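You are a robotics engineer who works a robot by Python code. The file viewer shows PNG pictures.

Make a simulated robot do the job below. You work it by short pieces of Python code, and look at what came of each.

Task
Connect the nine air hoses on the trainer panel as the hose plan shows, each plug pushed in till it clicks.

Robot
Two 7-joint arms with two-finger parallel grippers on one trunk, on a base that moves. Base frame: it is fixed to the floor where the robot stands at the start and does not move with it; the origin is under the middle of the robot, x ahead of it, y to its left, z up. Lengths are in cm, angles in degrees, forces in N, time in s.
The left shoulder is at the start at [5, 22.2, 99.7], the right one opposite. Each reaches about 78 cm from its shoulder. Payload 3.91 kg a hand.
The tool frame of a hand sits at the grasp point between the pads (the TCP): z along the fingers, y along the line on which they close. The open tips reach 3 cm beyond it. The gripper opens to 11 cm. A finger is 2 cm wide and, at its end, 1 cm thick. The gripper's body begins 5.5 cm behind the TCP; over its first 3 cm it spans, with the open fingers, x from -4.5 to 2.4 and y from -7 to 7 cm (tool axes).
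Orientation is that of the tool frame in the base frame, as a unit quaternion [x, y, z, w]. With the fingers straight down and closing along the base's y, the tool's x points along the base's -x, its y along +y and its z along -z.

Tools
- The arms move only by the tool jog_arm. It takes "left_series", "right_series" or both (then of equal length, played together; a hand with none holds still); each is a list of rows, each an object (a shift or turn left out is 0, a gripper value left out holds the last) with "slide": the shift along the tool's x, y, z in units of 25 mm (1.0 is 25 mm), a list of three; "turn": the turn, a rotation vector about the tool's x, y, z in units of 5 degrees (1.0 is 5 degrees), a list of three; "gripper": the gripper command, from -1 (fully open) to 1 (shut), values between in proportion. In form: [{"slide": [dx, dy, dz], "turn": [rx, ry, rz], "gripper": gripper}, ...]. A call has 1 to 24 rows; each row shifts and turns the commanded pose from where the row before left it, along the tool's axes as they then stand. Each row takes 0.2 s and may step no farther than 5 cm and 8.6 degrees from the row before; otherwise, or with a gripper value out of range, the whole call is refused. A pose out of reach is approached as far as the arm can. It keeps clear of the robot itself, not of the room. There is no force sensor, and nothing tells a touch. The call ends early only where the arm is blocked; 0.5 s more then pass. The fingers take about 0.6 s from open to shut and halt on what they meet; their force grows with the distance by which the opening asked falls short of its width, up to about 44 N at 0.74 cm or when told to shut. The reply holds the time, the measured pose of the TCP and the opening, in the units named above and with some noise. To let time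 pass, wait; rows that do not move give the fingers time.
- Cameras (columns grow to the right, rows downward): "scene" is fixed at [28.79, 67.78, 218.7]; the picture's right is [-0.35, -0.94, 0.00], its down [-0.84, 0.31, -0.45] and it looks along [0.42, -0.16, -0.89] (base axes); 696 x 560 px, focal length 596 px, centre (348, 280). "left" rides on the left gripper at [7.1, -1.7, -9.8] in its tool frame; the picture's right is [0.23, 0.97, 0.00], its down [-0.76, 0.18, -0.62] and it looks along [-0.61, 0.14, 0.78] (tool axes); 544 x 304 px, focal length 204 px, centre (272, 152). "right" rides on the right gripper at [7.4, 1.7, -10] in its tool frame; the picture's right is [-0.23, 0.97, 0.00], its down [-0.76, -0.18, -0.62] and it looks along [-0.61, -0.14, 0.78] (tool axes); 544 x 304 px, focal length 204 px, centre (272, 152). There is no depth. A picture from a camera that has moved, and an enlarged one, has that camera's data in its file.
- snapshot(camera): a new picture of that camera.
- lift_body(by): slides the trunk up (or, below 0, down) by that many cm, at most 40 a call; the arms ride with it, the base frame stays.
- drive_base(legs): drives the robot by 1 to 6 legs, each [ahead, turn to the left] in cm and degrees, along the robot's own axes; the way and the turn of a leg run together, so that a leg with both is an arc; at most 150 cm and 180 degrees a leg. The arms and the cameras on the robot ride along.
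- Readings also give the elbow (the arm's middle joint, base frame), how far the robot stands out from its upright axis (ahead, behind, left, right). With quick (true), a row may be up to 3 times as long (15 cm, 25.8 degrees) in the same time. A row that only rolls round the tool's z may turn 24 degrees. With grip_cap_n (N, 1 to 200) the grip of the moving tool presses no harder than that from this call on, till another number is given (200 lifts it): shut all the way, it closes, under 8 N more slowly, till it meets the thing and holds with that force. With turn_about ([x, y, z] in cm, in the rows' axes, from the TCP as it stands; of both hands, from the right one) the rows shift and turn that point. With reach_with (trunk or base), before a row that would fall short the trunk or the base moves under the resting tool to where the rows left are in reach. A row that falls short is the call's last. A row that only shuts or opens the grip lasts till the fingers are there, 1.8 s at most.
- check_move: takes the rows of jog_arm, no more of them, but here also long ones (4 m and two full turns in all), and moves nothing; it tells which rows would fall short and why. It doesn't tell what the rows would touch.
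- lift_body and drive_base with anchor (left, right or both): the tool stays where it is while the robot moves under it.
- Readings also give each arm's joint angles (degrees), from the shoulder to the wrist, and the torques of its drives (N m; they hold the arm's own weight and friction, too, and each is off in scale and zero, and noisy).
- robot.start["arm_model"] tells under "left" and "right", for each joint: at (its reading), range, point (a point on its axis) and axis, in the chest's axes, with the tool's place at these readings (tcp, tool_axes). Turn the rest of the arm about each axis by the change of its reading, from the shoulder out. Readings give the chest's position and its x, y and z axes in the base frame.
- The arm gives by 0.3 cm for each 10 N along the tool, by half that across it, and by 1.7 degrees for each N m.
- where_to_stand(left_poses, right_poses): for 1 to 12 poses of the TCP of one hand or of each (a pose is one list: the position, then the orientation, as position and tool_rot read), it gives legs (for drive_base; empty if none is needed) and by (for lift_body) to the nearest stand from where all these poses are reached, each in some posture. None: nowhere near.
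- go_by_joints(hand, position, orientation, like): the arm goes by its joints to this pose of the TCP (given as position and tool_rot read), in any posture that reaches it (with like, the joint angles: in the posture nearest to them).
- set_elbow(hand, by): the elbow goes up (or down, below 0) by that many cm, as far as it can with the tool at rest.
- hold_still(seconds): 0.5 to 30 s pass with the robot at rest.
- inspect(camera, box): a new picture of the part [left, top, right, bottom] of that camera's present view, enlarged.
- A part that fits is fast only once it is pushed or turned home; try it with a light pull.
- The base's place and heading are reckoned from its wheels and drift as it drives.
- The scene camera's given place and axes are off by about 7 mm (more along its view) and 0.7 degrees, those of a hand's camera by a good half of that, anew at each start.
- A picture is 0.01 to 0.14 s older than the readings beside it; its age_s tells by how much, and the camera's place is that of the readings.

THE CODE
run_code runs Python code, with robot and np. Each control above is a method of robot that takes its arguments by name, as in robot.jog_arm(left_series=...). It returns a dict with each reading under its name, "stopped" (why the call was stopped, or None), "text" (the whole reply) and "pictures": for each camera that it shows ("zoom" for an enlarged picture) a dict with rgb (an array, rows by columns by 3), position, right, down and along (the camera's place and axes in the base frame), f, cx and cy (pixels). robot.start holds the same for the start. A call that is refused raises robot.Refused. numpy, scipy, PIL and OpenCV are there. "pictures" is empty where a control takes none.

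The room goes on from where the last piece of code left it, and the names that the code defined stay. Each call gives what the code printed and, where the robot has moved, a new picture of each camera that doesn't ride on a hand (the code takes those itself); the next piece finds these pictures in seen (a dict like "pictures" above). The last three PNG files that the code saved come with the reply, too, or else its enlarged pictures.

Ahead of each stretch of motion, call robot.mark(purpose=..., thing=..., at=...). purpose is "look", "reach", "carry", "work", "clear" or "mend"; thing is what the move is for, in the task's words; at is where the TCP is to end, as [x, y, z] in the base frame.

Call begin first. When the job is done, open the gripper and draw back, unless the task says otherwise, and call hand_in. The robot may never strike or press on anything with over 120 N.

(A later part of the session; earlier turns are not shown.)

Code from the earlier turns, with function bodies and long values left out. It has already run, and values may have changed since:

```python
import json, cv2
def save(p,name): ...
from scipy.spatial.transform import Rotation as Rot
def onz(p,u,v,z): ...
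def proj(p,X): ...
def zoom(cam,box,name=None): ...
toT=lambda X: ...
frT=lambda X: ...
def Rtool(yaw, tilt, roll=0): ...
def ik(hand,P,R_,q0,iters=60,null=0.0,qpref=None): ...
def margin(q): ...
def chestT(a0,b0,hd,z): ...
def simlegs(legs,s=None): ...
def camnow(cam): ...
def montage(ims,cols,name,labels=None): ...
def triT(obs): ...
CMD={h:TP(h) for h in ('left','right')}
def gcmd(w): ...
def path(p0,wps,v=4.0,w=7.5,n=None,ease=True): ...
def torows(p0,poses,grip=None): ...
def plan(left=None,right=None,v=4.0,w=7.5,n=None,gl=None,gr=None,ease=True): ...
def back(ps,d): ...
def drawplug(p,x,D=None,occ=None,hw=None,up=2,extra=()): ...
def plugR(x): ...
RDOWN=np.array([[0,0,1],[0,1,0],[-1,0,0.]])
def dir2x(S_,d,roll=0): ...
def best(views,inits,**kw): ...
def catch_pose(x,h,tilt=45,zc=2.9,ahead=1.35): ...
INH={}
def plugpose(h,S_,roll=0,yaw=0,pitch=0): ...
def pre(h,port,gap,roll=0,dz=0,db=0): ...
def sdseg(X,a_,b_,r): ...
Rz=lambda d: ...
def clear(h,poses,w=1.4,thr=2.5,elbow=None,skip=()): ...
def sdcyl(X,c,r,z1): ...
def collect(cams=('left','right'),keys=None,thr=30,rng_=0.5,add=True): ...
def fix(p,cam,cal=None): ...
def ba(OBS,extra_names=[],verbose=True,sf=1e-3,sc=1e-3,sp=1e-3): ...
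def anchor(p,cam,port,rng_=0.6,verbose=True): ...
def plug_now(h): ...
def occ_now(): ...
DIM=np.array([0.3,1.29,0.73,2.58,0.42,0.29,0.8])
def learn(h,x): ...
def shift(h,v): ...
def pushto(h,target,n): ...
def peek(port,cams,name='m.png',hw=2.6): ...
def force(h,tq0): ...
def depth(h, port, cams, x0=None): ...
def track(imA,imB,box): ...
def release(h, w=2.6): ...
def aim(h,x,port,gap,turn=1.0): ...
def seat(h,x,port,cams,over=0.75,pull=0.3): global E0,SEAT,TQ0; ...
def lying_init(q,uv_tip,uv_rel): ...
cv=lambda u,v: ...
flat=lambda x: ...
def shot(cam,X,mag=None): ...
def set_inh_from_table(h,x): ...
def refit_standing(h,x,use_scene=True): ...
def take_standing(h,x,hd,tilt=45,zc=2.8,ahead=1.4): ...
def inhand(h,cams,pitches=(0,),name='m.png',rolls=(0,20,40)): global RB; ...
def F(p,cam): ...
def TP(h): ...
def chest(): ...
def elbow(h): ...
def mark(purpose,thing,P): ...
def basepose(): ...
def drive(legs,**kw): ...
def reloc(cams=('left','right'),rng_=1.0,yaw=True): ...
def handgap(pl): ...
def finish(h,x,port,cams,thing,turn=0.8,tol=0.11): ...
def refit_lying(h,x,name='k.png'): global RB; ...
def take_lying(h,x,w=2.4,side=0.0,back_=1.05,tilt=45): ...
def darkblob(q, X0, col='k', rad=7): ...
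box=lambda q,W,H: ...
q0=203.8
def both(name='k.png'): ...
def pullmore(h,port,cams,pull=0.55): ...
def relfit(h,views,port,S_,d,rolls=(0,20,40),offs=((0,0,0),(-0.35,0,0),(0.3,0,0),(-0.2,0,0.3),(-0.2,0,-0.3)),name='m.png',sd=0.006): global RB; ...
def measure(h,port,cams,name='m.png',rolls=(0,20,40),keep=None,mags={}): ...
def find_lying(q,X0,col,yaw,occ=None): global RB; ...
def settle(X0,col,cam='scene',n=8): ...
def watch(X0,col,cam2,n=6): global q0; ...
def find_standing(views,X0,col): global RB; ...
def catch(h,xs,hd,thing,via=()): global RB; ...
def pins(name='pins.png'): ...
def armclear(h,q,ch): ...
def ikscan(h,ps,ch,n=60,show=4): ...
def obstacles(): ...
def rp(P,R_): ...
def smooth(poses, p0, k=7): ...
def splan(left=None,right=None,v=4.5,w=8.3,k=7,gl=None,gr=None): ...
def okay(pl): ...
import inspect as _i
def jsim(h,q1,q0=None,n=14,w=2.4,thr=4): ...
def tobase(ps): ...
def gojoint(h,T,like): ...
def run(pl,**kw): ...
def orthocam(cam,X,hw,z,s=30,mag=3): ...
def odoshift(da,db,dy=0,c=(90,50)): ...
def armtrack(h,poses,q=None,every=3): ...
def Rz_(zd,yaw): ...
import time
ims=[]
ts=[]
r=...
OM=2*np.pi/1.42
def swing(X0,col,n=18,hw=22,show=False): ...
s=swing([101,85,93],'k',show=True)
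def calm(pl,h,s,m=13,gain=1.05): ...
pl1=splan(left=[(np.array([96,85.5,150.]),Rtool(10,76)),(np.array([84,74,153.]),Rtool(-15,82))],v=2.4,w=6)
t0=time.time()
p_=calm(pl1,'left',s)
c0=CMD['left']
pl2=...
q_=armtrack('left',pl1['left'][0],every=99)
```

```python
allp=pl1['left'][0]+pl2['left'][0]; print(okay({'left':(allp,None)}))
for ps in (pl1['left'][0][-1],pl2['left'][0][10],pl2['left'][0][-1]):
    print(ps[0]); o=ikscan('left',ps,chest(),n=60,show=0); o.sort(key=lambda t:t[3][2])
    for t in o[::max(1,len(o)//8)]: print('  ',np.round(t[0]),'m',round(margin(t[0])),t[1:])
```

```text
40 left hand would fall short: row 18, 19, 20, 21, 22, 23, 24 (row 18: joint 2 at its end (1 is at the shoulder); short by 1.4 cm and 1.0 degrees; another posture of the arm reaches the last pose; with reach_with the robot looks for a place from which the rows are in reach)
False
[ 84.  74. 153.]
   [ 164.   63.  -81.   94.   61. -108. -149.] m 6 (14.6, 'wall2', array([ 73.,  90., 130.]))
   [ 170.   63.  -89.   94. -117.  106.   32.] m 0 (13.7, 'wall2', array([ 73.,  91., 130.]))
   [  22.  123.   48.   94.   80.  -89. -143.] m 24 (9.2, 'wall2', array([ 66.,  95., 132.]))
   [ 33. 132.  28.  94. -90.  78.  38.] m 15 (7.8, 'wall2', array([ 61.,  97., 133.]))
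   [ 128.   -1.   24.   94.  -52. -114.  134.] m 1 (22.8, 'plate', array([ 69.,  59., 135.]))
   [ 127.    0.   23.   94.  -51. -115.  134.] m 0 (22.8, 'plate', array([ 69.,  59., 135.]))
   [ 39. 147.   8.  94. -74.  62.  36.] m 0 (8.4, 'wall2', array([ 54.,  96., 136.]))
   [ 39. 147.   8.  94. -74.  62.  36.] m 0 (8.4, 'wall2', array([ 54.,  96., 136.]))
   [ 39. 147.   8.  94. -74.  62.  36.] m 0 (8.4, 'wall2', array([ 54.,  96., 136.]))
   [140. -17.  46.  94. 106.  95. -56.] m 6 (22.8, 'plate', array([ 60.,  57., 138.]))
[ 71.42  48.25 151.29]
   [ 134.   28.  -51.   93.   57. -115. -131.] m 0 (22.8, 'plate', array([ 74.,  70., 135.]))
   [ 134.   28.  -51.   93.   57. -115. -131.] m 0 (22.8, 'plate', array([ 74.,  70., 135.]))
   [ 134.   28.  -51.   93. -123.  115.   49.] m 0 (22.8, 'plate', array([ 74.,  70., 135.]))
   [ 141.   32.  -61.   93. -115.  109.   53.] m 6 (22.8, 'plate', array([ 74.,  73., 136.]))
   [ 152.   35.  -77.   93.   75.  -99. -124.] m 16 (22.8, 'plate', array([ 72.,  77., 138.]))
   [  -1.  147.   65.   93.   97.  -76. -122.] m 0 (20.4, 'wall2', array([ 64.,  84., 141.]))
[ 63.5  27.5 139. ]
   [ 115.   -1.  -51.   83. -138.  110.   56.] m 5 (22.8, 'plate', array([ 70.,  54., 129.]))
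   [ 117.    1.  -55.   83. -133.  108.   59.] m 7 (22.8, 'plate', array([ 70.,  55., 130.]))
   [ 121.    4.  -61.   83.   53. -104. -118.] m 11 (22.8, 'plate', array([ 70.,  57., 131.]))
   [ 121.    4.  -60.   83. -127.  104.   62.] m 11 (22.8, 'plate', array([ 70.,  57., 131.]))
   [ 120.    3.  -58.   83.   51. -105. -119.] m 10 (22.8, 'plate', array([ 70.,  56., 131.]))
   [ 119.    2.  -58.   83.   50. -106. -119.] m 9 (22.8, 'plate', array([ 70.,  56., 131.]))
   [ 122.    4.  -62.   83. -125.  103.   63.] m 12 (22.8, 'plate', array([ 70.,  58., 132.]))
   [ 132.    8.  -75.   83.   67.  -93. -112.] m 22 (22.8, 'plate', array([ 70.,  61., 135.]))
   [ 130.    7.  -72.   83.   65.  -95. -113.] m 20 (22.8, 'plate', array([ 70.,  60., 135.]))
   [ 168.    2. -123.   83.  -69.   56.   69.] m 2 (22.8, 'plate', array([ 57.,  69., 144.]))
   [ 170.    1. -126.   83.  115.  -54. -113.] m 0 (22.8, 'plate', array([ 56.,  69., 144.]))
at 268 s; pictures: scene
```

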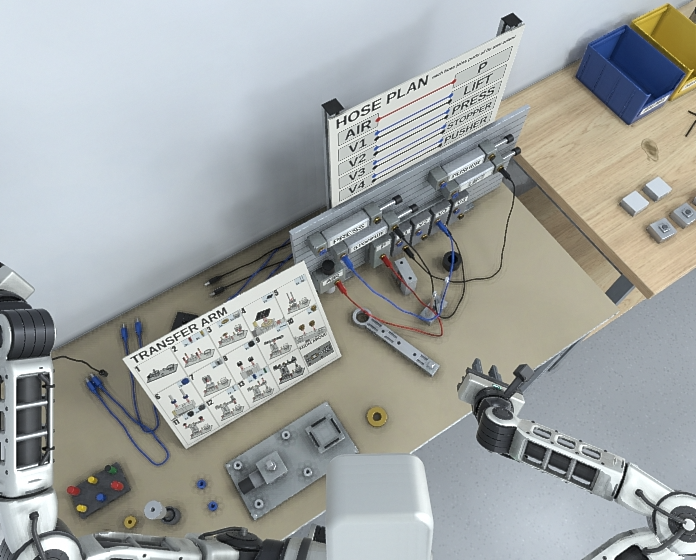

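```python
ch=chest()
def ikT(h,T,like): return ik(h,ch[1].T@(T[0]-ch[0]),ch[1].T@T[1],np.array(like,float))
for T,like in (((np.array([72,50,152.]),Rtool(-40,85)),[140,30,-61,93,65,-100,-127]),((np.array([92,76,152.]),Rtool(-5,85)),[150,60,-70,80,60,-90,-145])):
    q1,e=ikT('left',T,like); print(np.round(q1),e); jsim('left',q1,n=11)
```

```text
[ 141.   37.  -62.  100.   62. -104. -126.] 3.8122133152757186e-07
   [103.  86. 143.] [ 0.86  0.35 -0.38] (12.3, 'wall2', array([ 65.,  92., 136.]))
   [103.  91. 137.] [ 0.82  0.29 -0.5 ] (8.2, 'wall2', array([ 66.,  96., 131.]))
   [104.  92. 131.] [ 0.79  0.17 -0.59] (6.2, 'wall2', array([ 67.,  98., 126.]))
   [105.  89. 126.] [ 0.76  0.01 -0.65] (6.3, 'wall2', array([ 70.,  98., 121.]))
   [106.  83. 125.] [ 0.74 -0.15 -0.65] (8.2, 'wall2', array([ 73.,  96., 118.]))
   [105.  75. 126.] [ 0.72 -0.31 -0.62] (11.5, 'wall2', array([ 76.,  93., 116.]))
   [103.  67. 130.] [ 0.7  -0.43 -0.56] (15.6, 'wall2', array([ 79.,  89., 117.]))
   [ 98.  61. 135.] [ 0.7  -0.53 -0.48] (17.8, 'tall', array([ 80.,  85., 120.]))
   [ 91.  55. 142.] [ 0.71 -0.6  -0.38] (20.5, 'tall', array([ 80.,  81., 124.]))
   [ 82.  52. 148.] [ 0.73 -0.63 -0.25] (22.7, 'tall', array([ 79.,  78., 129.]))
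   [ 72.  50. 152.] [ 0.76 -0.64 -0.09] (22.8, 'plate', array([ 75.,  76., 135.]))
left clear: {}
[ 153.   67.  -78.   91.   45. -100. -153.] 6.085639459778236e-06
   [103.  86. 143.] [ 0.86  0.35 -0.38] (12.3, 'wall2', array([ 65.,  92., 136.]))
   [102.  94. 139.] [ 0.82  0.36 -0.45] (8.2, 'wall2', array([ 65.,  96., 132.]))
   [102.  98. 135.] [ 0.79  0.32 -0.52] (5.5, 'wall2', array([ 65.,  99., 127.]))
   [103.  98. 130.] [ 0.78  0.24 -0.58] (4.5, 'wall2', array([ 66., 100., 123.]))
   [104.  96. 127.] [ 0.78  0.15 -0.6 ] (4.8, 'wall2', array([ 68., 100., 119.]))
   [105.  92. 126.] [ 0.8   0.05 -0.6 ] (6.2, 'wall2', array([ 71.,  98., 117.]))
   [105.  88. 128.] [ 0.83 -0.03 -0.56] (8.4, 'wall2', array([ 73.,  96., 116.]))
   [105.  83. 132.] [ 0.87 -0.09 -0.49] (10.8, 'wall2', array([ 75.,  94., 117.]))
   [102.  79. 138.] [ 0.91 -0.13 -0.38] (12.9, 'wall2', array([ 77.,  92., 120.]))
   [ 98.  77. 145.] [ 0.96 -0.13 -0.25] (14.5, 'wall2', array([ 77.,  90., 123.]))
   [ 92.  76. 152.] [ 0.99 -0.09 -0.09] (15.2, 'wall2', array([ 76.,  89., 127.]))
left clear: {}
at 268 s; pictures: none, as the robot has not moved
```

```python
c0=CMD['left']; CMD['left']=pl1['left'][0][-1]
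opts={}
for nm,ws in (('A',[(np.array([82,52,151.]),Rtool(-35,80)),(np.array([80,37,146.]),Rtool(-48,72)),(np.array([79,34,134.]),Rtool(-50,65))]),
              ('B',[(np.array([81,52,150.]),Rtool(-50,85)),(np.array([79,37,145.]),Rtool(-65,80)),(np.array([78,33.5,134.]),Rtool(-70,75))])):
    opts[nm]=splan(left=ws,v=3.8,w=6)
CMD['left']=c0
for nm,pl2 in opts.items():
    print(nm,okay({'left':(pl1['left'][0]+pl2['left'][0],None)})); armtrack('left',pl1['left'][0][::3]+pl2['left'][0],every=4)
def emul(h,poses,ch2):
    ch=chest(); Rm=ch[1]@ch2[1].T; return [(Rm@(P-ch2[0])+ch[0],Rm@R_) for P,R_ in poses]
for st in ((34.4,12,-10),(34.4,3,-10),(34.4,3,-20)):
    print(st); o=ikscan('left',pre('left','PRESSk',1.2),chestT(*st,115),n=50,show=0); o=[t for t in o if t[0][1]>90 and t[0][5]<0]; o.sort(key=lambda t:t[0][1])
    for t in o[:2]: print('  ',np.round(t[0]),'m',round(margin(t[0])),t[1:])
```

```text
A True
   0 [  15.  130.    8.   75.   71.  -78. -131.] 0.0 (11.6, 'wall2', array([ 66.,  93., 134.]))
   4 [  30.  128.   29.   92.   82.  -83. -142.] 0.0 (8.0, 'wall2', array([ 63.,  96., 132.]))
   8 [  27.  130.   35.   95.   88.  -79. -139.] 0.0 (9.0, 'wall2', array([ 63.,  96., 134.]))
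   12 [  14.  136.   41.   96.   93.  -70. -131.] 0.0 (13.2, 'wall2', array([ 64.,  91., 137.]))
   16 [  -3.  146.   49.   91.   97.  -59. -127.] 0.0 (20.8, 'wall2', array([ 65.,  84., 140.]))
   20 [ -23.  147.   64.   92.   88.  -61. -121.] 0.29 (22.8, 'plate', array([ 71.,  77., 139.]))
   24 [ -29.  147.   65.   98.   84.  -60. -115.] 0.28 (22.8, 'plate', array([ 72.,  76., 137.]))
   25 [ -29.  147.   65.   98.   84.  -59. -115.] 0.27 (22.8, 'plate', array([ 73.,  75., 137.]))
B True
   0 [  15.  130.    8.   75.   71.  -78. -131.] 0.0 (11.6, 'wall2', array([ 66.,  93., 134.]))
   4 [  30.  128.   29.   92.   82.  -83. -142.] 0.0 (8.0, 'wall2', array([ 63.,  96., 132.]))
   8 [  28.  129.   35.   96.   89.  -78. -140.] 0.0 (8.6, 'wall2', array([ 63.,  96., 133.]))
   12 [  17.  129.   41.  100.   94.  -64. -136.] 0.0 (11.0, 'wall2', array([ 65.,  93., 135.]))
   16 [  -0.  135.   48.   99.   98.  -45. -134.] 0.0 (16.9, 'wall2', array([ 68.,  88., 137.]))
   20 [ -15.  141.   50.  101.   94.  -32. -130.] 0.0 (22.7, 'wall2', array([ 70.,  82., 138.]))
   24 [ -19.  143.   47.  105.   86.  -25. -122.] 0.0 (22.8, 'plate', array([ 71.,  80., 138.]))
   25 [ -19.  144.   46.  105.   86.  -25. -121.] 0.0 (22.8, 'plate', array([ 71.,  80., 138.]))
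(34.4, 12, -10)
(34.4, 3, -10)
   [ -62.  134.   74.   98.   82.  -76. -117.] m 4 (16.6, 'plan', array([ 66.,  40., 125.]))
   [ -42.  143.   45.   98.   97.  -59. -117.] m 4 (16.6, 'plan', array([ 64.,  37., 132.]))
(34.4, 3, -20)
   [ -47.  121.   58.  108.   83.  -76. -114.] m 19 (16.6, 'plan', array([ 67.,  41., 126.]))
   [ -23.  141.   19.  108.  103.  -50. -116.] m 6 (16.6, 'plan', array([ 63.,  35., 136.]))
at 271 s; pictures: scene
```

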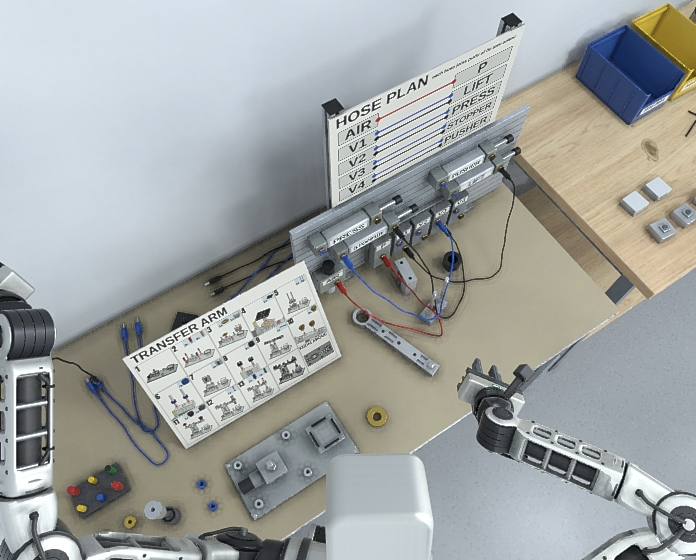

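```python
mark('carry','black air hose',[78,33.5,134])
s=swing([101,85,93],'k'); print(s['err'],s['dt'],abs(s['z']),s['n'])
if s['err']<0.6:
    r=run(calm(pl1,'left',s))
    s2=swing([82,74,102],'k',show=True); print(s2['err'],s2['c'],abs(s2['z']),s2['n'])
save(camnow('scene'),'s.png')
```

```text
0.2642536510365784 0.07400000000000001 [5.59 1.71] 16
left err [0.01 0.01 0.08] [-0.32  0.19  0.04] open 1.35 q [  34.  134.   25.   94.   92.  -76. -141.] elb [ 61.  97. 134.]
[[78.5 82.3 83.8 87.8 87.2 86.3 85.5 83.6]
 [73.5 75.2 74.9 72.4 72.  71.9 71.8 71.9]]
0.10688810984546976 [83.14 73.44] [4.87 1.68] 8
at 279 s; pictures: scene, s.png
```

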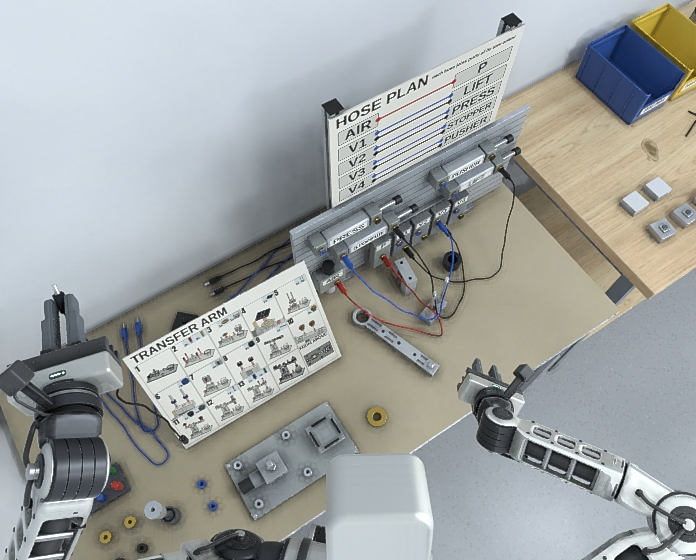

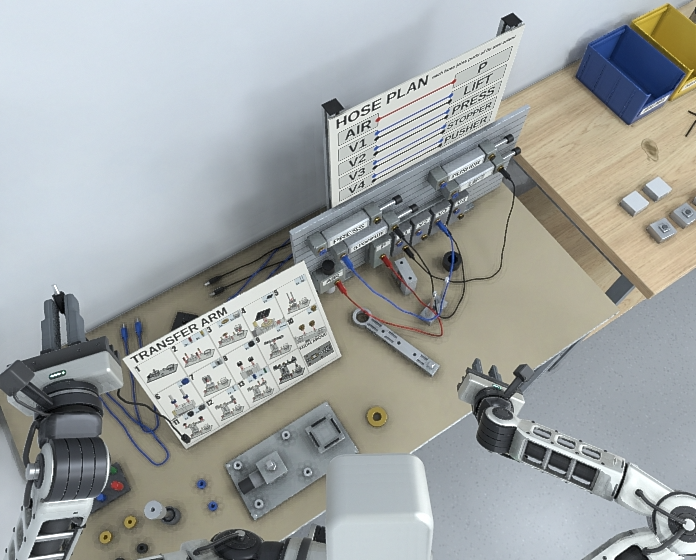

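```python
def rollto(R0,R1,P0,P1,sign,n=4):
    # waypoints that swing the finger axis straight and roll about it in the given sense
    ax=np.cross(R0[:,2],R1[:,2]); an=np.arctan2(np.linalg.norm(ax),R0[:,2]@R1[:,2]); ax=ax/(np.linalg.norm(ax)+1e-12)
    Rs=Rot.from_rotvec(ax*an).as_matrix()@R0; D=Rs.T@R1; ro=np.arctan2(D[1,0],D[0,0])
    if sign*ro<0 and abs(ro)>0.5: ro+=sign*2*np.pi
    return [(P0+(P1-P0)*t,Rot.from_rotvec(ax*an*t).as_matrix()@R0@Rot.from_rotvec([0,0,ro*t]).as_matrix()) for t in np.arange(1,n+1)/n]
RB=RDOWN; xs0=dir2x(np.array([76.5,34.5,81.3]),np.array([0,0,-1.]),0); Gc=catch_pose(xs0,-12); SB=back(Gc,15); print(SB[0])
wr=rollto(CMD['right'][1],SB[1],CMD['right'][0],SB[0],+1)
wl=[(np.array([80,52,151.]),Rtool(-50,85)),(np.array([78,37,147.]),Rtool(-65,80)),(np.array([77,33.5,141.]),Rtool(-70,75))]
pL=splan(left=wl,v=3.0,w=6); n=len(pL['left'][0]); pR=plan(right=wr,n=n,gr=gcmd(3.2)); pl={**pL,**pR}
print(n,max(np.linalg.norm(r_['turn'])*5 for r_ in pR['right'][1]),okay(pl)); armtrack('right',pR['right'][0],every=5); clear('right',pR['right'][0]+[Gc],3.2,3)
```

```text
[64.12 37.13 95.31]
22 right hand would fall short: row 17, 18, 19, 20, 21, 22 (row 17: joint 5, 7 at its end (1 is at the shoulder); short by 0.9 cm and 5.0 degrees; another posture of the arm reaches the last pose; with reach_with the robot looks for a place from which the rows are in reach)
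22 6.852859389829856 False
   0 [ 109.   48. -101.  126. -125.   75.  103.] 0.0 (33.8, 'plate', array([ 21.,  14., 122.]))
   5 [  76.   40.  -70.  128. -136.   90.  128.] 0.0 (30.1, 'plate', array([ 25.,  14., 110.]))
   10 [  64.   32.  -65.  129. -144.   93.  160.] 0.0 (26.3, 'plate', array([ 28.,  16., 104.]))
   15 [  37.   12.  -47.  128. -164.  102.  172.] 0.0 (22.2, 'plate', array([31., 27., 92.]))
   20 [  15.   -7.  -38.  127. -164.   98.  172.] 13.54 (18.4, 'plate', array([31., 40., 87.]))
   21 [  13.  -10.  -37.  128. -164.   97.  172.] 14.83 (18.2, 'plate', array([31., 42., 87.]))
right clear: {'finger-table': (1.86, 22), 'body-plate': (1.97, 22), 'cam-plate': (2.42, 22)}
at 281 s; pictures: scene
```

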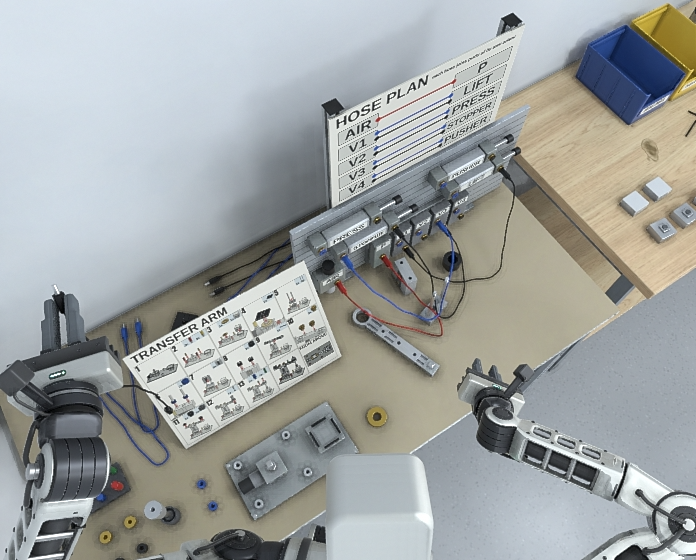

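```python
Gc=catch_pose(xs0,8); SB=back(Gc,15); print(SB[0])
wr=rollto(CMD['right'][1],SB[1],CMD['right'][0],SB[0],-1,n=6)
pR=plan(right=wr[:5],n=n,gr=gcmd(3.2)); pl={**pL,**pR}
mt=max(np.linalg.norm(r_['turn'])*5 for r_ in pR['right'][1]); print(n,mt)
if mt>8.55: pR=plan(right=wr[:4],n=n,gr=gcmd(3.2)); pl={**pL,**pR}; print('4 only')
ok=okay(pl); armtrack('right',pR['right'][0]+[SB,Gc],every=5); clear('right',pR['right'][0]+[Gc],3.2,3)
if ok:
    r=run(pl); save(camnow('right'),'r.png')
```

```text
[63.97 32.74 95.31]
22 9.330908911591361
4 only
   0 [ 110.   48. -102.  126. -124.   74.   96.] 0.0 (33.9, 'plate', array([ 21.,  14., 122.]))
   5 [  84.   46.  -77.  127. -130.   83.   50.] 0.0 (32.3, 'plate', array([ 22.,  14., 113.]))
   10 [  79.   44.  -75.  127. -130.   80.   12.] 0.0 (30.6, 'plate', array([ 23.,  14., 111.]))
   15 [  78.   43.  -77.  126. -130.   74.  -24.] 0.0 (28.7, 'plate', array([ 24.,  14., 111.]))
   20 [  77.   41.  -80.  125. -130.   67.  -60.] 0.0 (26.7, 'plate', array([ 24.,  14., 110.]))
   23 [  73.   15. -101.   88. -135.   35. -138.] 0.0 (10.4, 'plate', array([ 37.,  19., 106.]))
right clear: {'finger-table': (1.86, 22)}
left err [-0.02 -0.04  0.  ] [-0.13  0.39 -0.13] open 1.35 q [ -26.  143.   64.   94.   97.  -40. -137.] elb [ 73.  78. 137.]
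right err [-0.11 -0.05 -0.14] [ 0.09 -0.21  0.34] open 3.22 q [ 119.   33. -126.  125. -130.   39.  -36.] elb [ 28.  16. 127.]
at 290 s; pictures: scene, r.png
```

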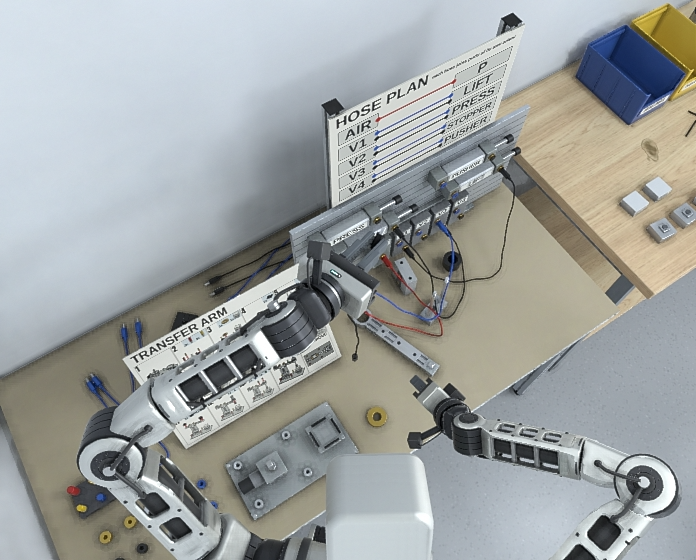

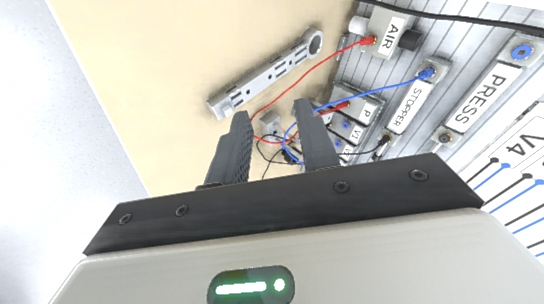

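```python
pl=plan(left=[shift('left',[0,0,-2.5])],right=wr[4:],w=8); print(okay(pl),len(pl['left'][0]))
r=run(pl); save(camnow('right'),'r.png')
try: o=watch([76.5,34,86],'k','right',n=10)
except Exception as e: print(e)
```

```text
True 11
left err [-0.15  0.07  0.1 ] [-0.17  0.31  0.05] open 1.35 q [ -25.  141.   62.   99.   92.  -37. -132.] elb [ 74.  79. 137.]
right err [ 0.04  0.06 -0.07] [0.16 0.09 0.16] open 3.22 q [ 110.   28. -125.  120. -138.   29. -109.] elb [ 32.  16. 123.]
[[64.63 64.61 64.63 64.63 64.62 64.63 64.63 64.63 64.62 64.63]
 [31.76 31.78 31.76 31.76 31.78 31.76 31.76 31.76 31.77 31.76]
 [91.13 91.16 91.13 91.13 91.16 91.12 91.12 91.12 91.15 91.12]]
at 295 s; pictures: scene, r.png, k.png
```

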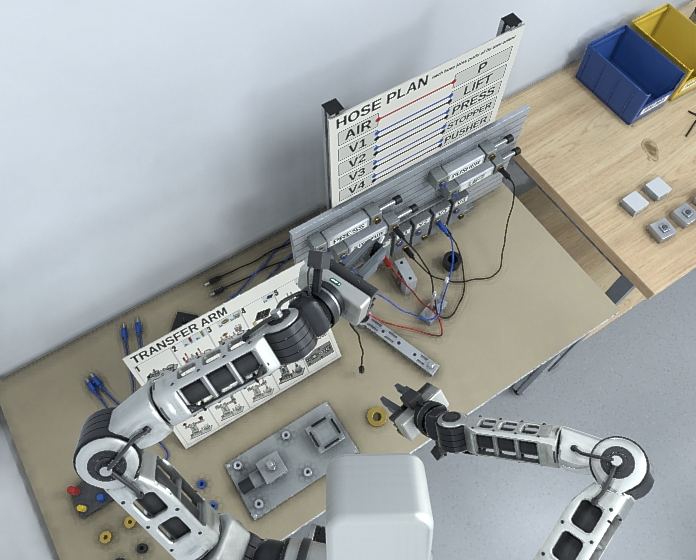

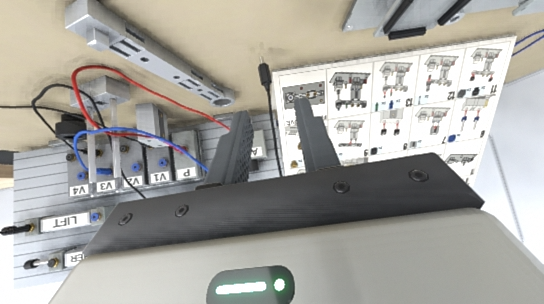

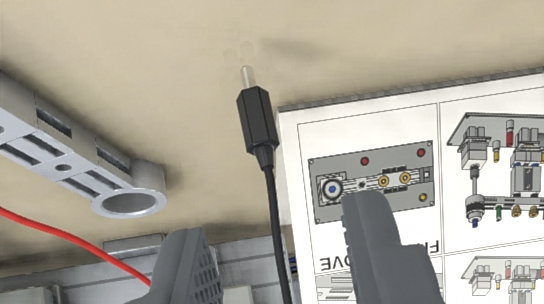

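```python
def watch(X0,col,cam2,n=6,rad=6):
    global q0
    X0=np.array(X0,float); qs=shot('scene',X0); ql=shot(cam2,X0,3)
    q0=596; bs=box(qs,696,560); q0=203.8; bl_=box(ql,544,304); raw=[(zoom('scene',bs),zoom(cam2,bl_)) for i in range(n)]; out=[]
    for a_,b_ in raw:
        s_=F(a_,'scene'); l_=F(b_,cam2); u=darkblob(s_,X0,col,rad); v=darkblob(l_,X0,col,rad)
        if u is not None and v is not None: out.append(triT([(s_,*u),(l_,*v)])[0])
    out=np.array(out); print(out.T, out.mean(0)); save(l_,'k.png'); return out
o=watch([77,34,84],'k','right',n=10)
```

```text
code163:8: RuntimeWarning: Mean of empty slice.
  out=np.array(out); print(out.T, out.mean(0)); save(l_,'k.png'); return out
numpy/_core/_methods.py:144: RuntimeWarning: invalid value encountered in scalar divide
  ret = ret.dtype.type(ret / rcount)
[] nan
at 295 s; pictures: k.png
```

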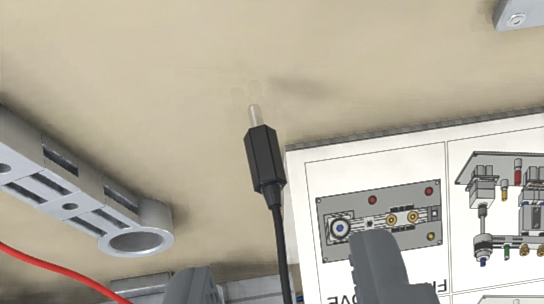

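```python
qs=shot('scene',[77,34,83]); qr=shot('right',[77,34,83],4); save(qs,'a.png'); save(qr,'b.png'); print(darkblob(qs,np.array([77,34,83.]),'k',6),darkblob(qr,np.array([77,34,83.]),'k',6))
```

```text
None [261.39 180.94]
at 295 s; pictures: a.png, b.png
```

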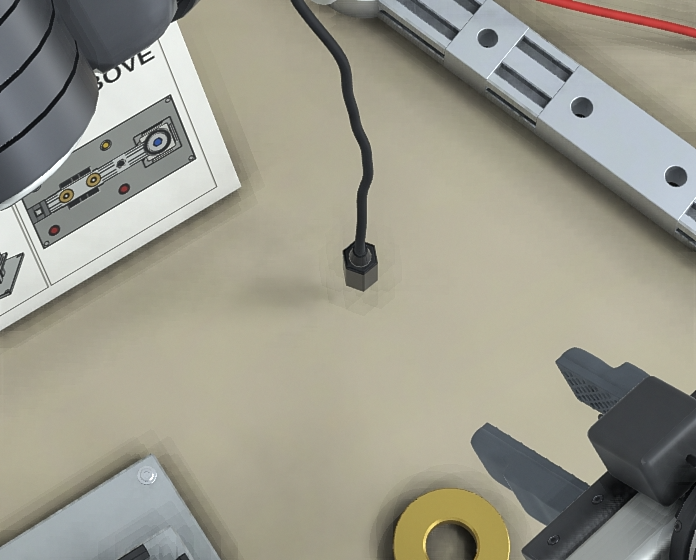

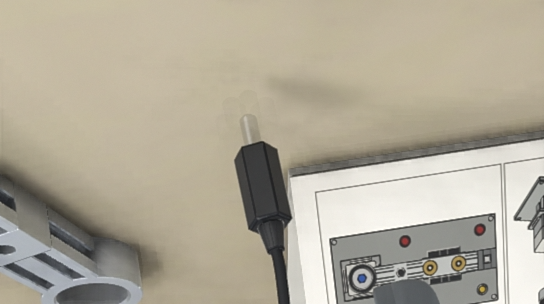

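```python
C=triT([(qs,360,267),(qr,261.4,181)]); print(C)
RB=RDOWN; V=[(qs,None),(qr,None)]; ini=[dir2x(C[0]+np.array([dx,dy,-1.3]),np.array([dx,dy,-1.3])/np.linalg.norm([dx,dy,1.3]),15) for dx,dy in ((0,0),(.2,0),(-.2,0),(0,.2),(0,-.2))]
x=best(V,ini,rs=(14,10,6,3,2)); print('tip',x[:3]+plugR(x)[:,0]*DIM[1]); montage([drawplug(v[0],x,None,None) for v in V],2,'k.png')
```

```text
(array([77.02, 33.52, 83.88]), [array([ 1.1, -1.1]), array([ 1.6, -0.8])])
best [77.04 33.42 82.85 -2.29 -3.18 -1.34] d [-0.06 -0.04 -1.  ] scores [np.float64(28.5), np.float64(28.4), np.float64(27.5), np.float64(27.2), np.float64(26.8)]
tip [76.97 33.37 81.56]
at 295 s; pictures: k.png
```

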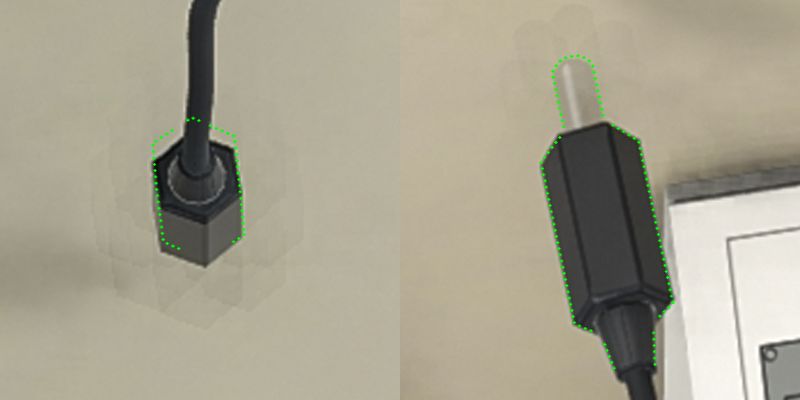

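```python
xs=x.copy(); xs[2]-=1.6; HD=8
Gc=catch_pose(xs,HD); pl=plan(left=[shift('left',[0,0,-1.85])],right=[back(Gc,7)],v=2.0); print(okay(pl)); clear('right',pl['right'][0]+[Gc],3.2,3)
mark('reach','second plug of the black air hose',Gc[0]); r=run(pl)
RB=RDOWN; x1,im=refit_standing('right',xs); occ=occ_now(); V=[(shot('right',x1[:3]),occ),(shot('scene',x1[:3]),occ)]
x2=best(V,[x1],rs=(6,4,3,2)); print(x2[:3]+plugR(x2)[:,0]*DIM[1]); montage([im]+[drawplug(v[0],x2,None,occ) for v in V],3,'k.png')
```

```text
True
right clear: {'finger-table': (1.75, 6)}
left err [-0.07  0.01 -0.06] [-0.07  0.31  0.01] open 1.35 q [ -26.  140.   60.  102.   88.  -35. -127.] elb [ 74.  79. 136.]
right err [-0.05 -0.24  0.07] [ 0.09 -0.31  0.21] open 3.22 q [ 103.   13. -127.  101. -132.   25. -112.] elb [ 39.  19. 120.]
best [76.78 33.32 81.27 -1.71 -1.27 54.59] d [-0.02 -0.03 -1.  ] scores [np.float64(34.8), np.float64(34.8), np.float64(34.7)]
best [76.81 33.32 81.26 -1.76 -1.27 54.82] d [-0.02 -0.03 -1.  ] scores [np.float64(23.0)]
[76.78 33.28 79.97]
at 296 s; pictures: scene, k.png
```

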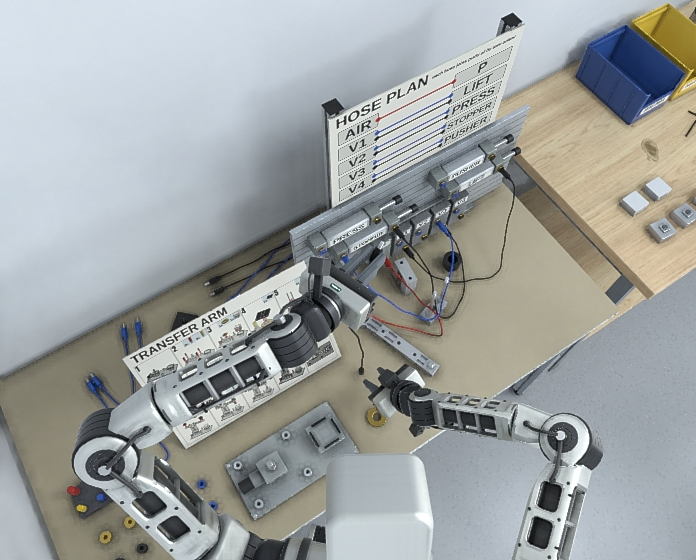

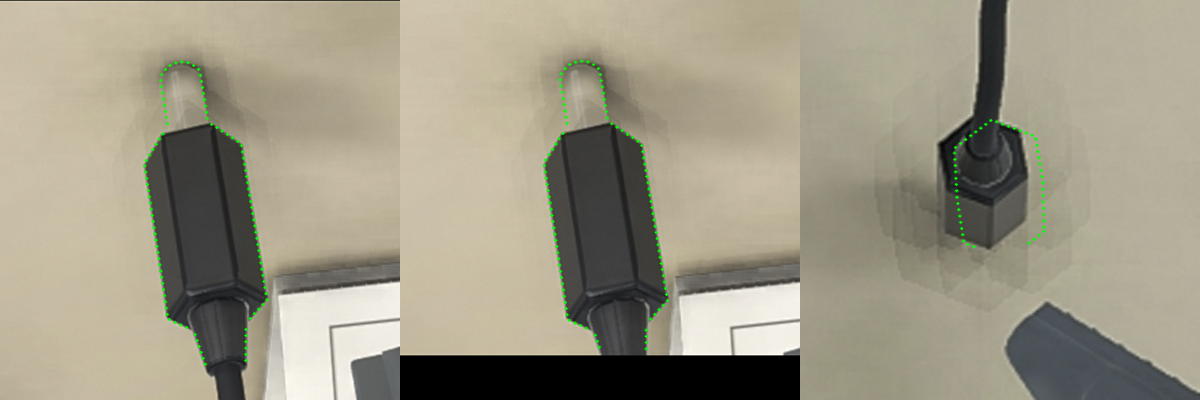

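```python
take_standing('right',x1,HD,45,2.8,1.5); print(INH)
save(shot('right',x1[:3],3),'r.png')
```

```text
right err [-0.09 -0.12  0.12] [0.22 0.08 0.11] open 3.22 q [  92.    7. -126.   86. -136.   21. -113.] elb [ 42.  21. 115.]
right opening 1.37
{'right': (array([ 1.06, -0.  ,  3.86]), array([0.71, 0.  , 0.71])), 'left': (array([1.  , 0.  , 3.59]), array([0.86, 0.  , 0.52]))}
at 298 s; pictures: scene, r.png
```

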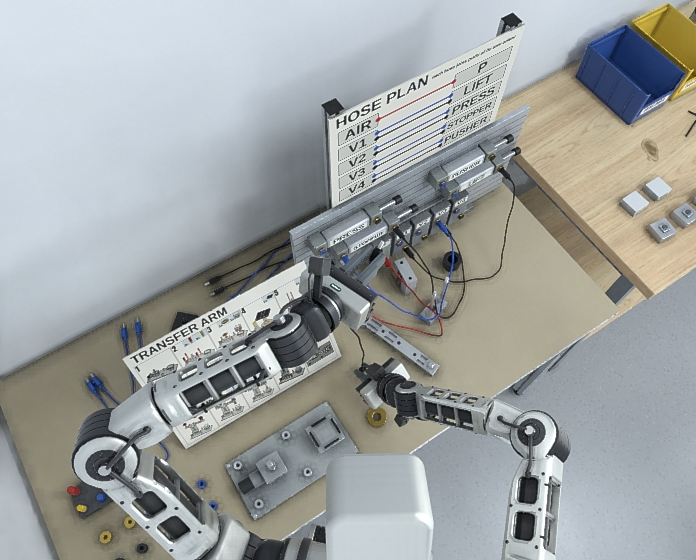

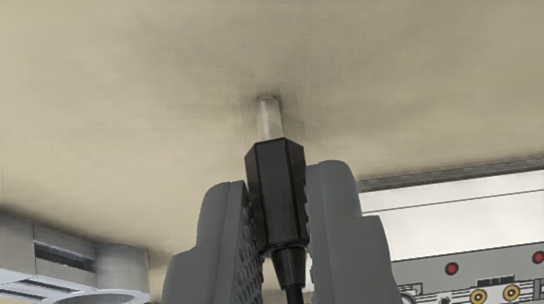

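```python
RB=np.eye(3)
for st in ((34.4,3,-22),(34.4,6,-28)):
    print(st); o=ikscan('left',pre('left','PRESSk',1.2),chestT(*st,115),n=50,show=0); o=[t for t in o if t[0][1]>90 and t[0][5]<0]; o.sort(key=lambda t:-margin(t[0]))
    for t in o[:2]: print('  L',np.round(t[0]),'m',round(margin(t[0])),t[1:])
    o=ikscan('right',pre('right','V2k',0,25),chestT(*st,115),n=40,show=3)
WS=chestT(34.4,3,-22,chest()[0][2])
SL=plugpose('left',[81,18,121]); SR=plugpose('right',[80,-2,120],15)
CL,CR=emul('left',[SL,SR],WS); print(CL[0],CR[0])
wr=[back(CMD['right'],0.1)]; wr[0]=(CMD['right'][0]+[0,0,5],CMD['right'][1]); wr+=rollto(wr[0][1],CR[1],wr[0][0],CR[0],+1,n=6)
wl=[(np.array([78,38,137.]),Rtool(-60,68)),CL]
pl=plan(left=wl,right=wr,v=4,w=8.4); print(len(pl['left'][0]),okay(pl)); armtrack('right',pl['right'][0],every=5); armtrack('left',pl['left'][0],every=5); handgap(pl); clear('right',pl['right'][0],1.4,3)
```

```text
(34.4, 3, -22)
  L [ -20.  139.   16.  109.  102.  -51. -115.] m 8 (16.6, 'plan', array([ 63.,  36., 136.]))
  L [ -58.  115.   73.  109.   78.  -84. -115.] m 8 (16.6, 'plan', array([ 69.,  41., 122.]))
   [  69.   -6.  -90.   61. -139.   37.   73.] m 17 (9.2, 'pin2', array([ 58., -25., 104.]))
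   [  67.   -6.  -87.   61.   40.  -39. -110.] m 17 (9.2, 'pin2', array([ 58., -25., 104.]))
   [  61.   -6.  -78.   61. -145.   42.   63.] m 17 (9.2, 'pin2', array([ 57., -24., 101.]))
(34.4, 6, -28)
  L [ -28.  119.   36.  113.   86.  -73. -109.] m 28 (16.6, 'plan', array([ 69.,  42., 128.]))
  L [ -20.  126.   24.  113.   91.  -65. -109.] m 21 (16.6, 'plan', array([ 67.,  40., 131.]))
   [  63.  -11.  -79.   54.   43.  -38. -126.] m 12 (9.2, 'pin2', array([ 55., -21., 102.]))
   [  59.  -12.  -73.   54.   40.  -41. -130.] m 11 (9.2, 'pin2', array([ 54., -21., 101.]))
   [  59.  -12.  -71.   54.   39.  -41. -131.] m 11 (9.2, 'pin2', array([ 54., -21., 101.]))
[ 79.54  59.03 123.56] [ 69.82  40.88 121.91]
28 True
   0 [  92.    9. -121.   88. -131.   26. -122.] 0.0 (12.5, 'plate', array([ 40.,  20., 115.]))
   5 [  82.   17.  -93.   98. -127.   50. -105.] 0.0 (18.0, 'plate', array([ 37.,  18., 111.]))
   10 [  85.   16.  -85.  103. -125.   61.  -62.] 0.0 (22.8, 'plate', array([ 37.,  18., 113.]))
   15 [  93.   15.  -82.  106. -120.   68.  -17.] 0.0 (28.3, 'plate', array([ 38.,  19., 117.]))
   20 [ 103.   13.  -80.  106. -112.   73.   27.] 0.0 (34.1, 'plate', array([ 38.,  20., 122.]))
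   25 [ 114.   11.  -78.  103. -104.   75.   70.] 0.0 (39.9, 'plate', array([ 37.,  21., 127.]))
   27 [ 118.   11.  -79.  101. -100.   75.   82.] 0.0 (41.7, 'plate', array([ 37.,  22., 129.]))
   0 [ -21.  142.   55.  102.   91.  -33. -128.] 0.0 (22.8, 'plate', array([ 72.,  80., 137.]))
   5 [ -13.  142.   51.  103.   99.  -45. -128.] 0.0 (22.7, 'wall2', array([ 70.,  82., 139.]))
   10 [  -8.  139.   48.  109.  103.  -55. -125.] 0.0 (20.1, 'wall2', array([ 69.,  84., 138.]))
   15 [  -4.  135.   45.  113.  107.  -65. -122.] 0.0 (17.8, 'wall2', array([ 69.,  87., 137.]))
   20 [   0.  132.   41.  116.  111.  -74. -119.] 0.0 (15.8, 'wall2', array([ 69.,  89., 136.]))
   25 [   4.  128.   36.  119.  113.  -83. -116.] 0.0 (14.0, 'wall2', array([ 69.,  91., 134.]))
   27 [   5.  126.   34.  120.  113.  -86. -115.] 0.0 (13.4, 'wall2', array([ 69.,  91., 134.]))
hand gap [31.0, 28.5, 28.0, 27.1, 26.1, 25.0, 23.8, 22.7, 21.5, 20.1, 19.0, 18.1, 17.5, 16.4, 14.5, 12.2, 10.2, 9.0, 8.1, 7.4, 7.9, 9.0, 10.6, 10.1, 9.7, 9.8, 10.5, 10.6]
right clear: {}
at 298 s; pictures: scene
```

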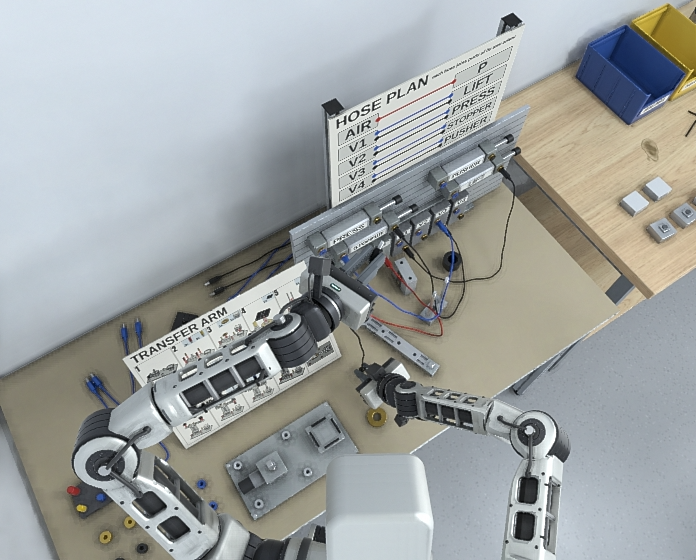

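```python
def sync(left,right,ns,gl=None,gr=None):
    # both hands pass their waypoints together; ns rows for each stretch
    out={}
    for h,W,g in (('left',left,gl),('right',right,gr)):
        ps=[]; p0=CMD[h]
        for w_,n_ in zip(W,ns):
            w_=w_ if isinstance(w_,list) else [w_]; ps+=path(p0,w_,4,7.5,n_,False); p0=w_[-1]
        ps=smooth(ps,CMD[h],2); out[h]=(ps,torows(CMD[h],ps,None if g is None else [g]*len(ps)))
    print('rows',len(ps),'max',[(round(max(np.linalg.norm(r_['slide'])*2.5 for r_ in x[1]),1),round(max(np.linalg.norm(r_['turn'])*5 for r_ in x[1]),1)) for x in out.values()])
    return out
WS=chestT(34.4,3,-24,chest()[0][2]); CL,CR=emul('left',[SL,SR],WS)
R0=CMD['right'][1]; P0=CMD['right'][0]; Rm_=Rtool(0,45,-5); ro=rollto(R0,Rm_,P0,P0,+1,n=4)
wr=[(P0+[-0.5,0,6],R0),[(np.array([70,33.5,101.]),ro[0][1]),(np.array([68,34,109.]),ro[1][1])],[(np.array([67,35,114.]),ro[2][1]),(np.array([67,36,118.]),ro[3][1])],CR]
wl=[shift('left',[1.5,0,0]),(np.array([85,33,133.]),Rtool(-55,65)),(np.array([86,42,129.]),Rtool(-40,55)),CL]
pl=sync(wl,wr,[2,11,11,5]); ok=okay(pl); print(ok); armtrack('left',pl['left'][0],every=6); handgap(pl)
if ok:
    mark('carry','black air hose',CR[0]); r=run(pl); both(); zoom('scene',[150,230,440,463],'a.png')
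```

```text
rows 30 max [(np.float64(4.1), np.float64(6.1)), (np.float64(3.0), np.float64(8.3))]
True
   0 [ -22.  142.   55.  101.   91.  -32. -129.] 0.0 (22.8, 'plate', array([ 72.,  79., 137.]))
   6 [ -23.  145.   50.   97.   94.  -34. -130.] 0.0 (22.8, 'plate', array([ 72.,  78., 138.]))
   12 [ -28.  147.   52.   91.   93.  -42. -129.] 0.01 (22.8, 'plate', array([ 72.,  76., 137.]))
   18 [ -22.  145.   47.   97.   94.  -49. -123.] 0.0 (22.8, 'plate', array([ 71.,  78., 138.]))
   24 [ -15.  140.   43.  105.   97.  -60. -119.] 0.0 (22.6, 'wall2', array([ 71.,  82., 138.]))
   29 [   8.  124.   32.  121.  113.  -89. -114.] 0.0 (12.4, 'wall2', array([ 69.,  92., 133.]))
hand gap [31.4, 29.0, 27.2, 25.9, 24.7, 23.4, 22.4, 21.7, 21.2, 20.3, 19.2, 18.3, 17.8, 17.3, 16.4, 15.3, 13.5, 11.8, 10.5, 9.7, 9.4, 9.1, 9.4, 10.4, 11.2, 11.1, 9.8, 9.5, 10.3, 10.6]
left err [ 0.13 -0.02 -0.13] [-0.11 -0.02 -0.07] open 1.35 q [  -6.  116.   50.  122.  107.  -99. -110.] elb [ 74.  91. 129.]
right err [-0.06  0.01 -0.02] [-0.11 -0.16  0.29] open 1.37 q [121.  10. -82. 100. -97.  70.  82.] elb [ 38.  23. 130.]
at 306 s; pictures: scene, k.png, a.png
```

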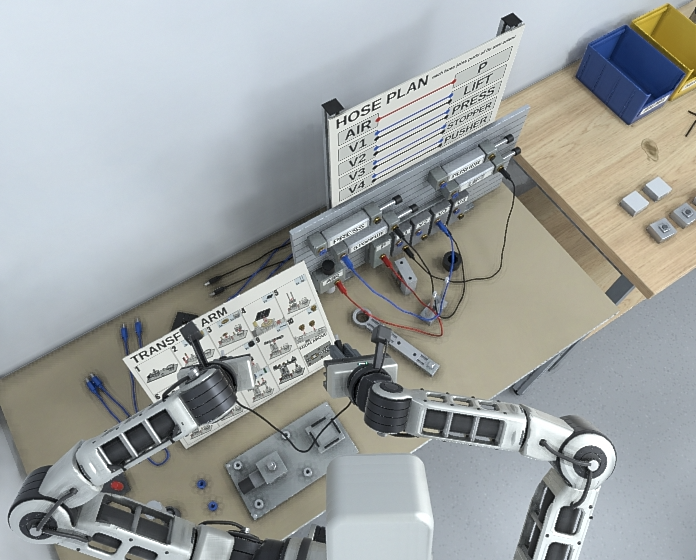

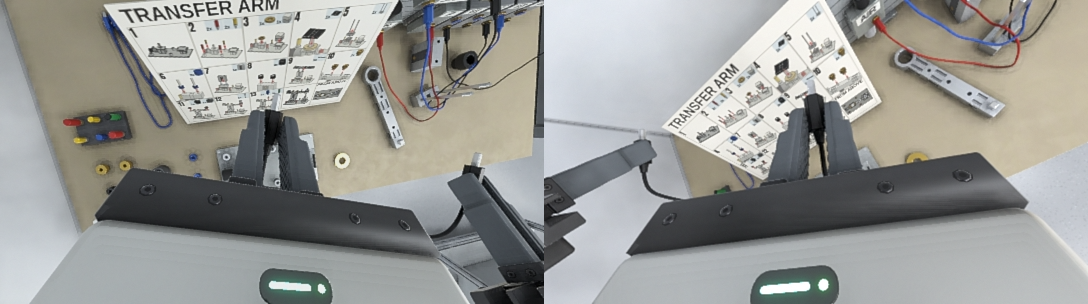

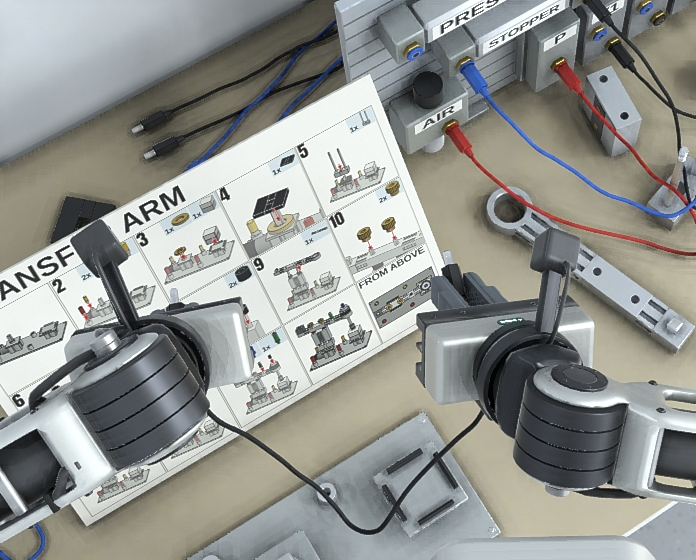

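```python
iL=inhand('left',['left','right'],name='m0.png'); iR=inhand('right',['right','left'],name='m.png')
legs=[[0,-43.8],[59.7,0],[0,65.2]]; print(simlegs(legs),basepose()[0]); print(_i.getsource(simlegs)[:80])
```

```text
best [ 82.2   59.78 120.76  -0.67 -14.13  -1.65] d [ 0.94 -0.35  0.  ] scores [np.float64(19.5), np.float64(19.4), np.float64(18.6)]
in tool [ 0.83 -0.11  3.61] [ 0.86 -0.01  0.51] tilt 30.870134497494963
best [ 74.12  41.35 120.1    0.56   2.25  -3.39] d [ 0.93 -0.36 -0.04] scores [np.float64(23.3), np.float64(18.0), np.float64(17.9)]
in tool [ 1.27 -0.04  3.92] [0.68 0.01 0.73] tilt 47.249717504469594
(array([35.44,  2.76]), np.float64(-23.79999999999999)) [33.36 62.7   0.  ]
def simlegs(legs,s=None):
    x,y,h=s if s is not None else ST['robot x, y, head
at 306 s; pictures: m0.png, m.png
```

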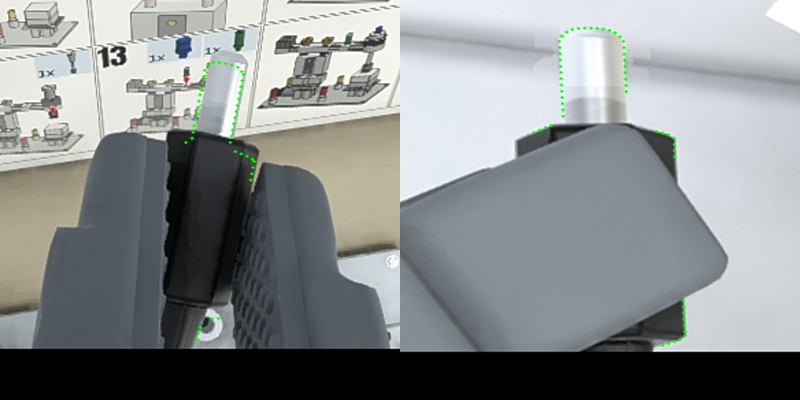

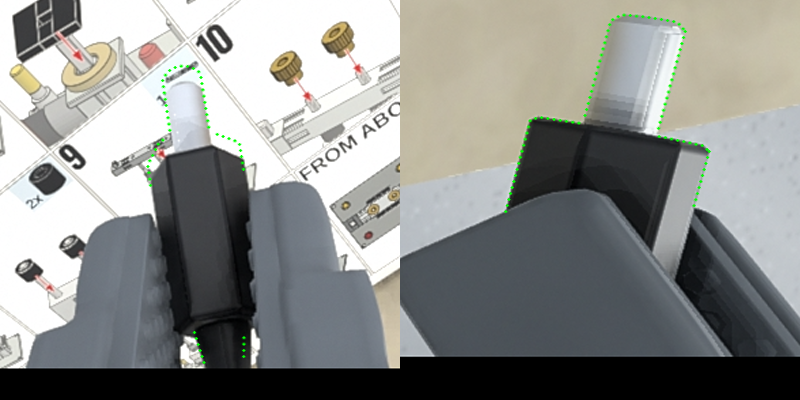

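```python
t=np.radians(46.5); INH['right']=(np.array([1.08,0,3.87]),np.array([np.cos(t),0,np.sin(t)]))
mark('carry','black air hose',SL[0]); r=drive(legs); print(r['stopped']); reloc(rng_=1.6); print(basepose()[0],TP('left')[0],TP('right')[0]); both()
```

```text
base [33.21  3.1 ] -25.1 out [43.7, 29.3, 55.4, 30.2]
None
reloc [('r', 'PRESSb'), ('r', 'PRESSk')] [1.28 1.28] 1.29 [ 0.   -0.    0.    0.    0.    0.04] rms 0.43
[34.55  2.93  0.  ] [ 78.47  18.11 123.42] [ 76.61  -2.65 121.86]
at 314 s; pictures: scene, k.png
```

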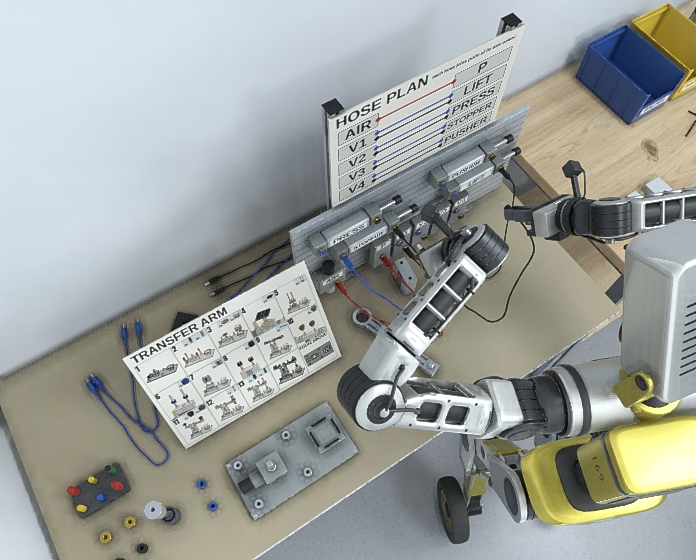

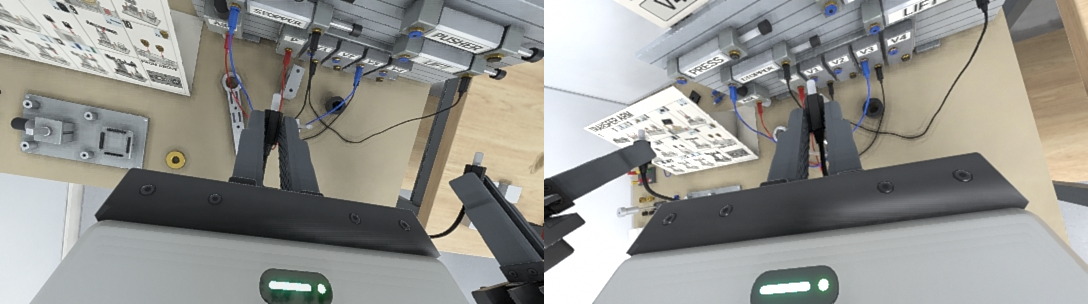

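```python
reloc(); RB=np.eye(3)
PL=pre('left','PRESSk',1.2); PR=plugpose('right',[92,-3,114],20)
pl=plan(left=[(PL[0]+[-4,0,5],PL[1]),(PL[0]+[-1.5,0,0.3],PL[1]),PL],right=[(PR[0]+[-2,0,4],PR[1]),PR],v=2.0); print(len(pl['left'][0]),okay(pl))
clear('left',pl['left'][0]); clear('right',pl['right'][0]); handgap(pl); armtrack('left',pl['left'][0],every=5)
```

```text
reloc [('l', 'V2b'), ('l', 'V2k'), ('l', 'V4b'), ('l', 'PUSHb'), ('l', 'PUSHk'), ('l', 'LIFTb'), ('r', 'PRESSb'), ('r', 'PRESSk'), ('r', 'V2b'), ('r', 'V2k'), ('r', 'V4b'), ('r', 'V4k'), ('r', 'PUSHb'), ('r', 'LIFTb')] [-0.02  0.04] 0.0 [-0.03  0.03 -0.02  0.03 -0.03  0.06] rms 0.25
11 True
left clear: {}
right clear: {}
hand gap [10.8, 10.7, 10.5, 10.3, 10.2, 10.0, 10.0, 10.2, 10.3, 10.4, 10.4]
   0 [   0.  119.   41.  122.  108.  -93. -112.] 0.0 (29.5, 'plan', array([ 60.,  44., 131.]))
   5 [  -8.  125.   28.  117.  100.  -74. -114.] 0.0 (22.1, 'plan', array([ 62.,  41., 133.]))
   10 [ -23.  126.   26.  111.   92.  -63. -113.] 0.0 (16.6, 'plan', array([ 65.,  39., 131.]))
at 314 s; pictures: scene, 1020_zoom.png, 1021_zoom.png, 1022_zoom.png
```

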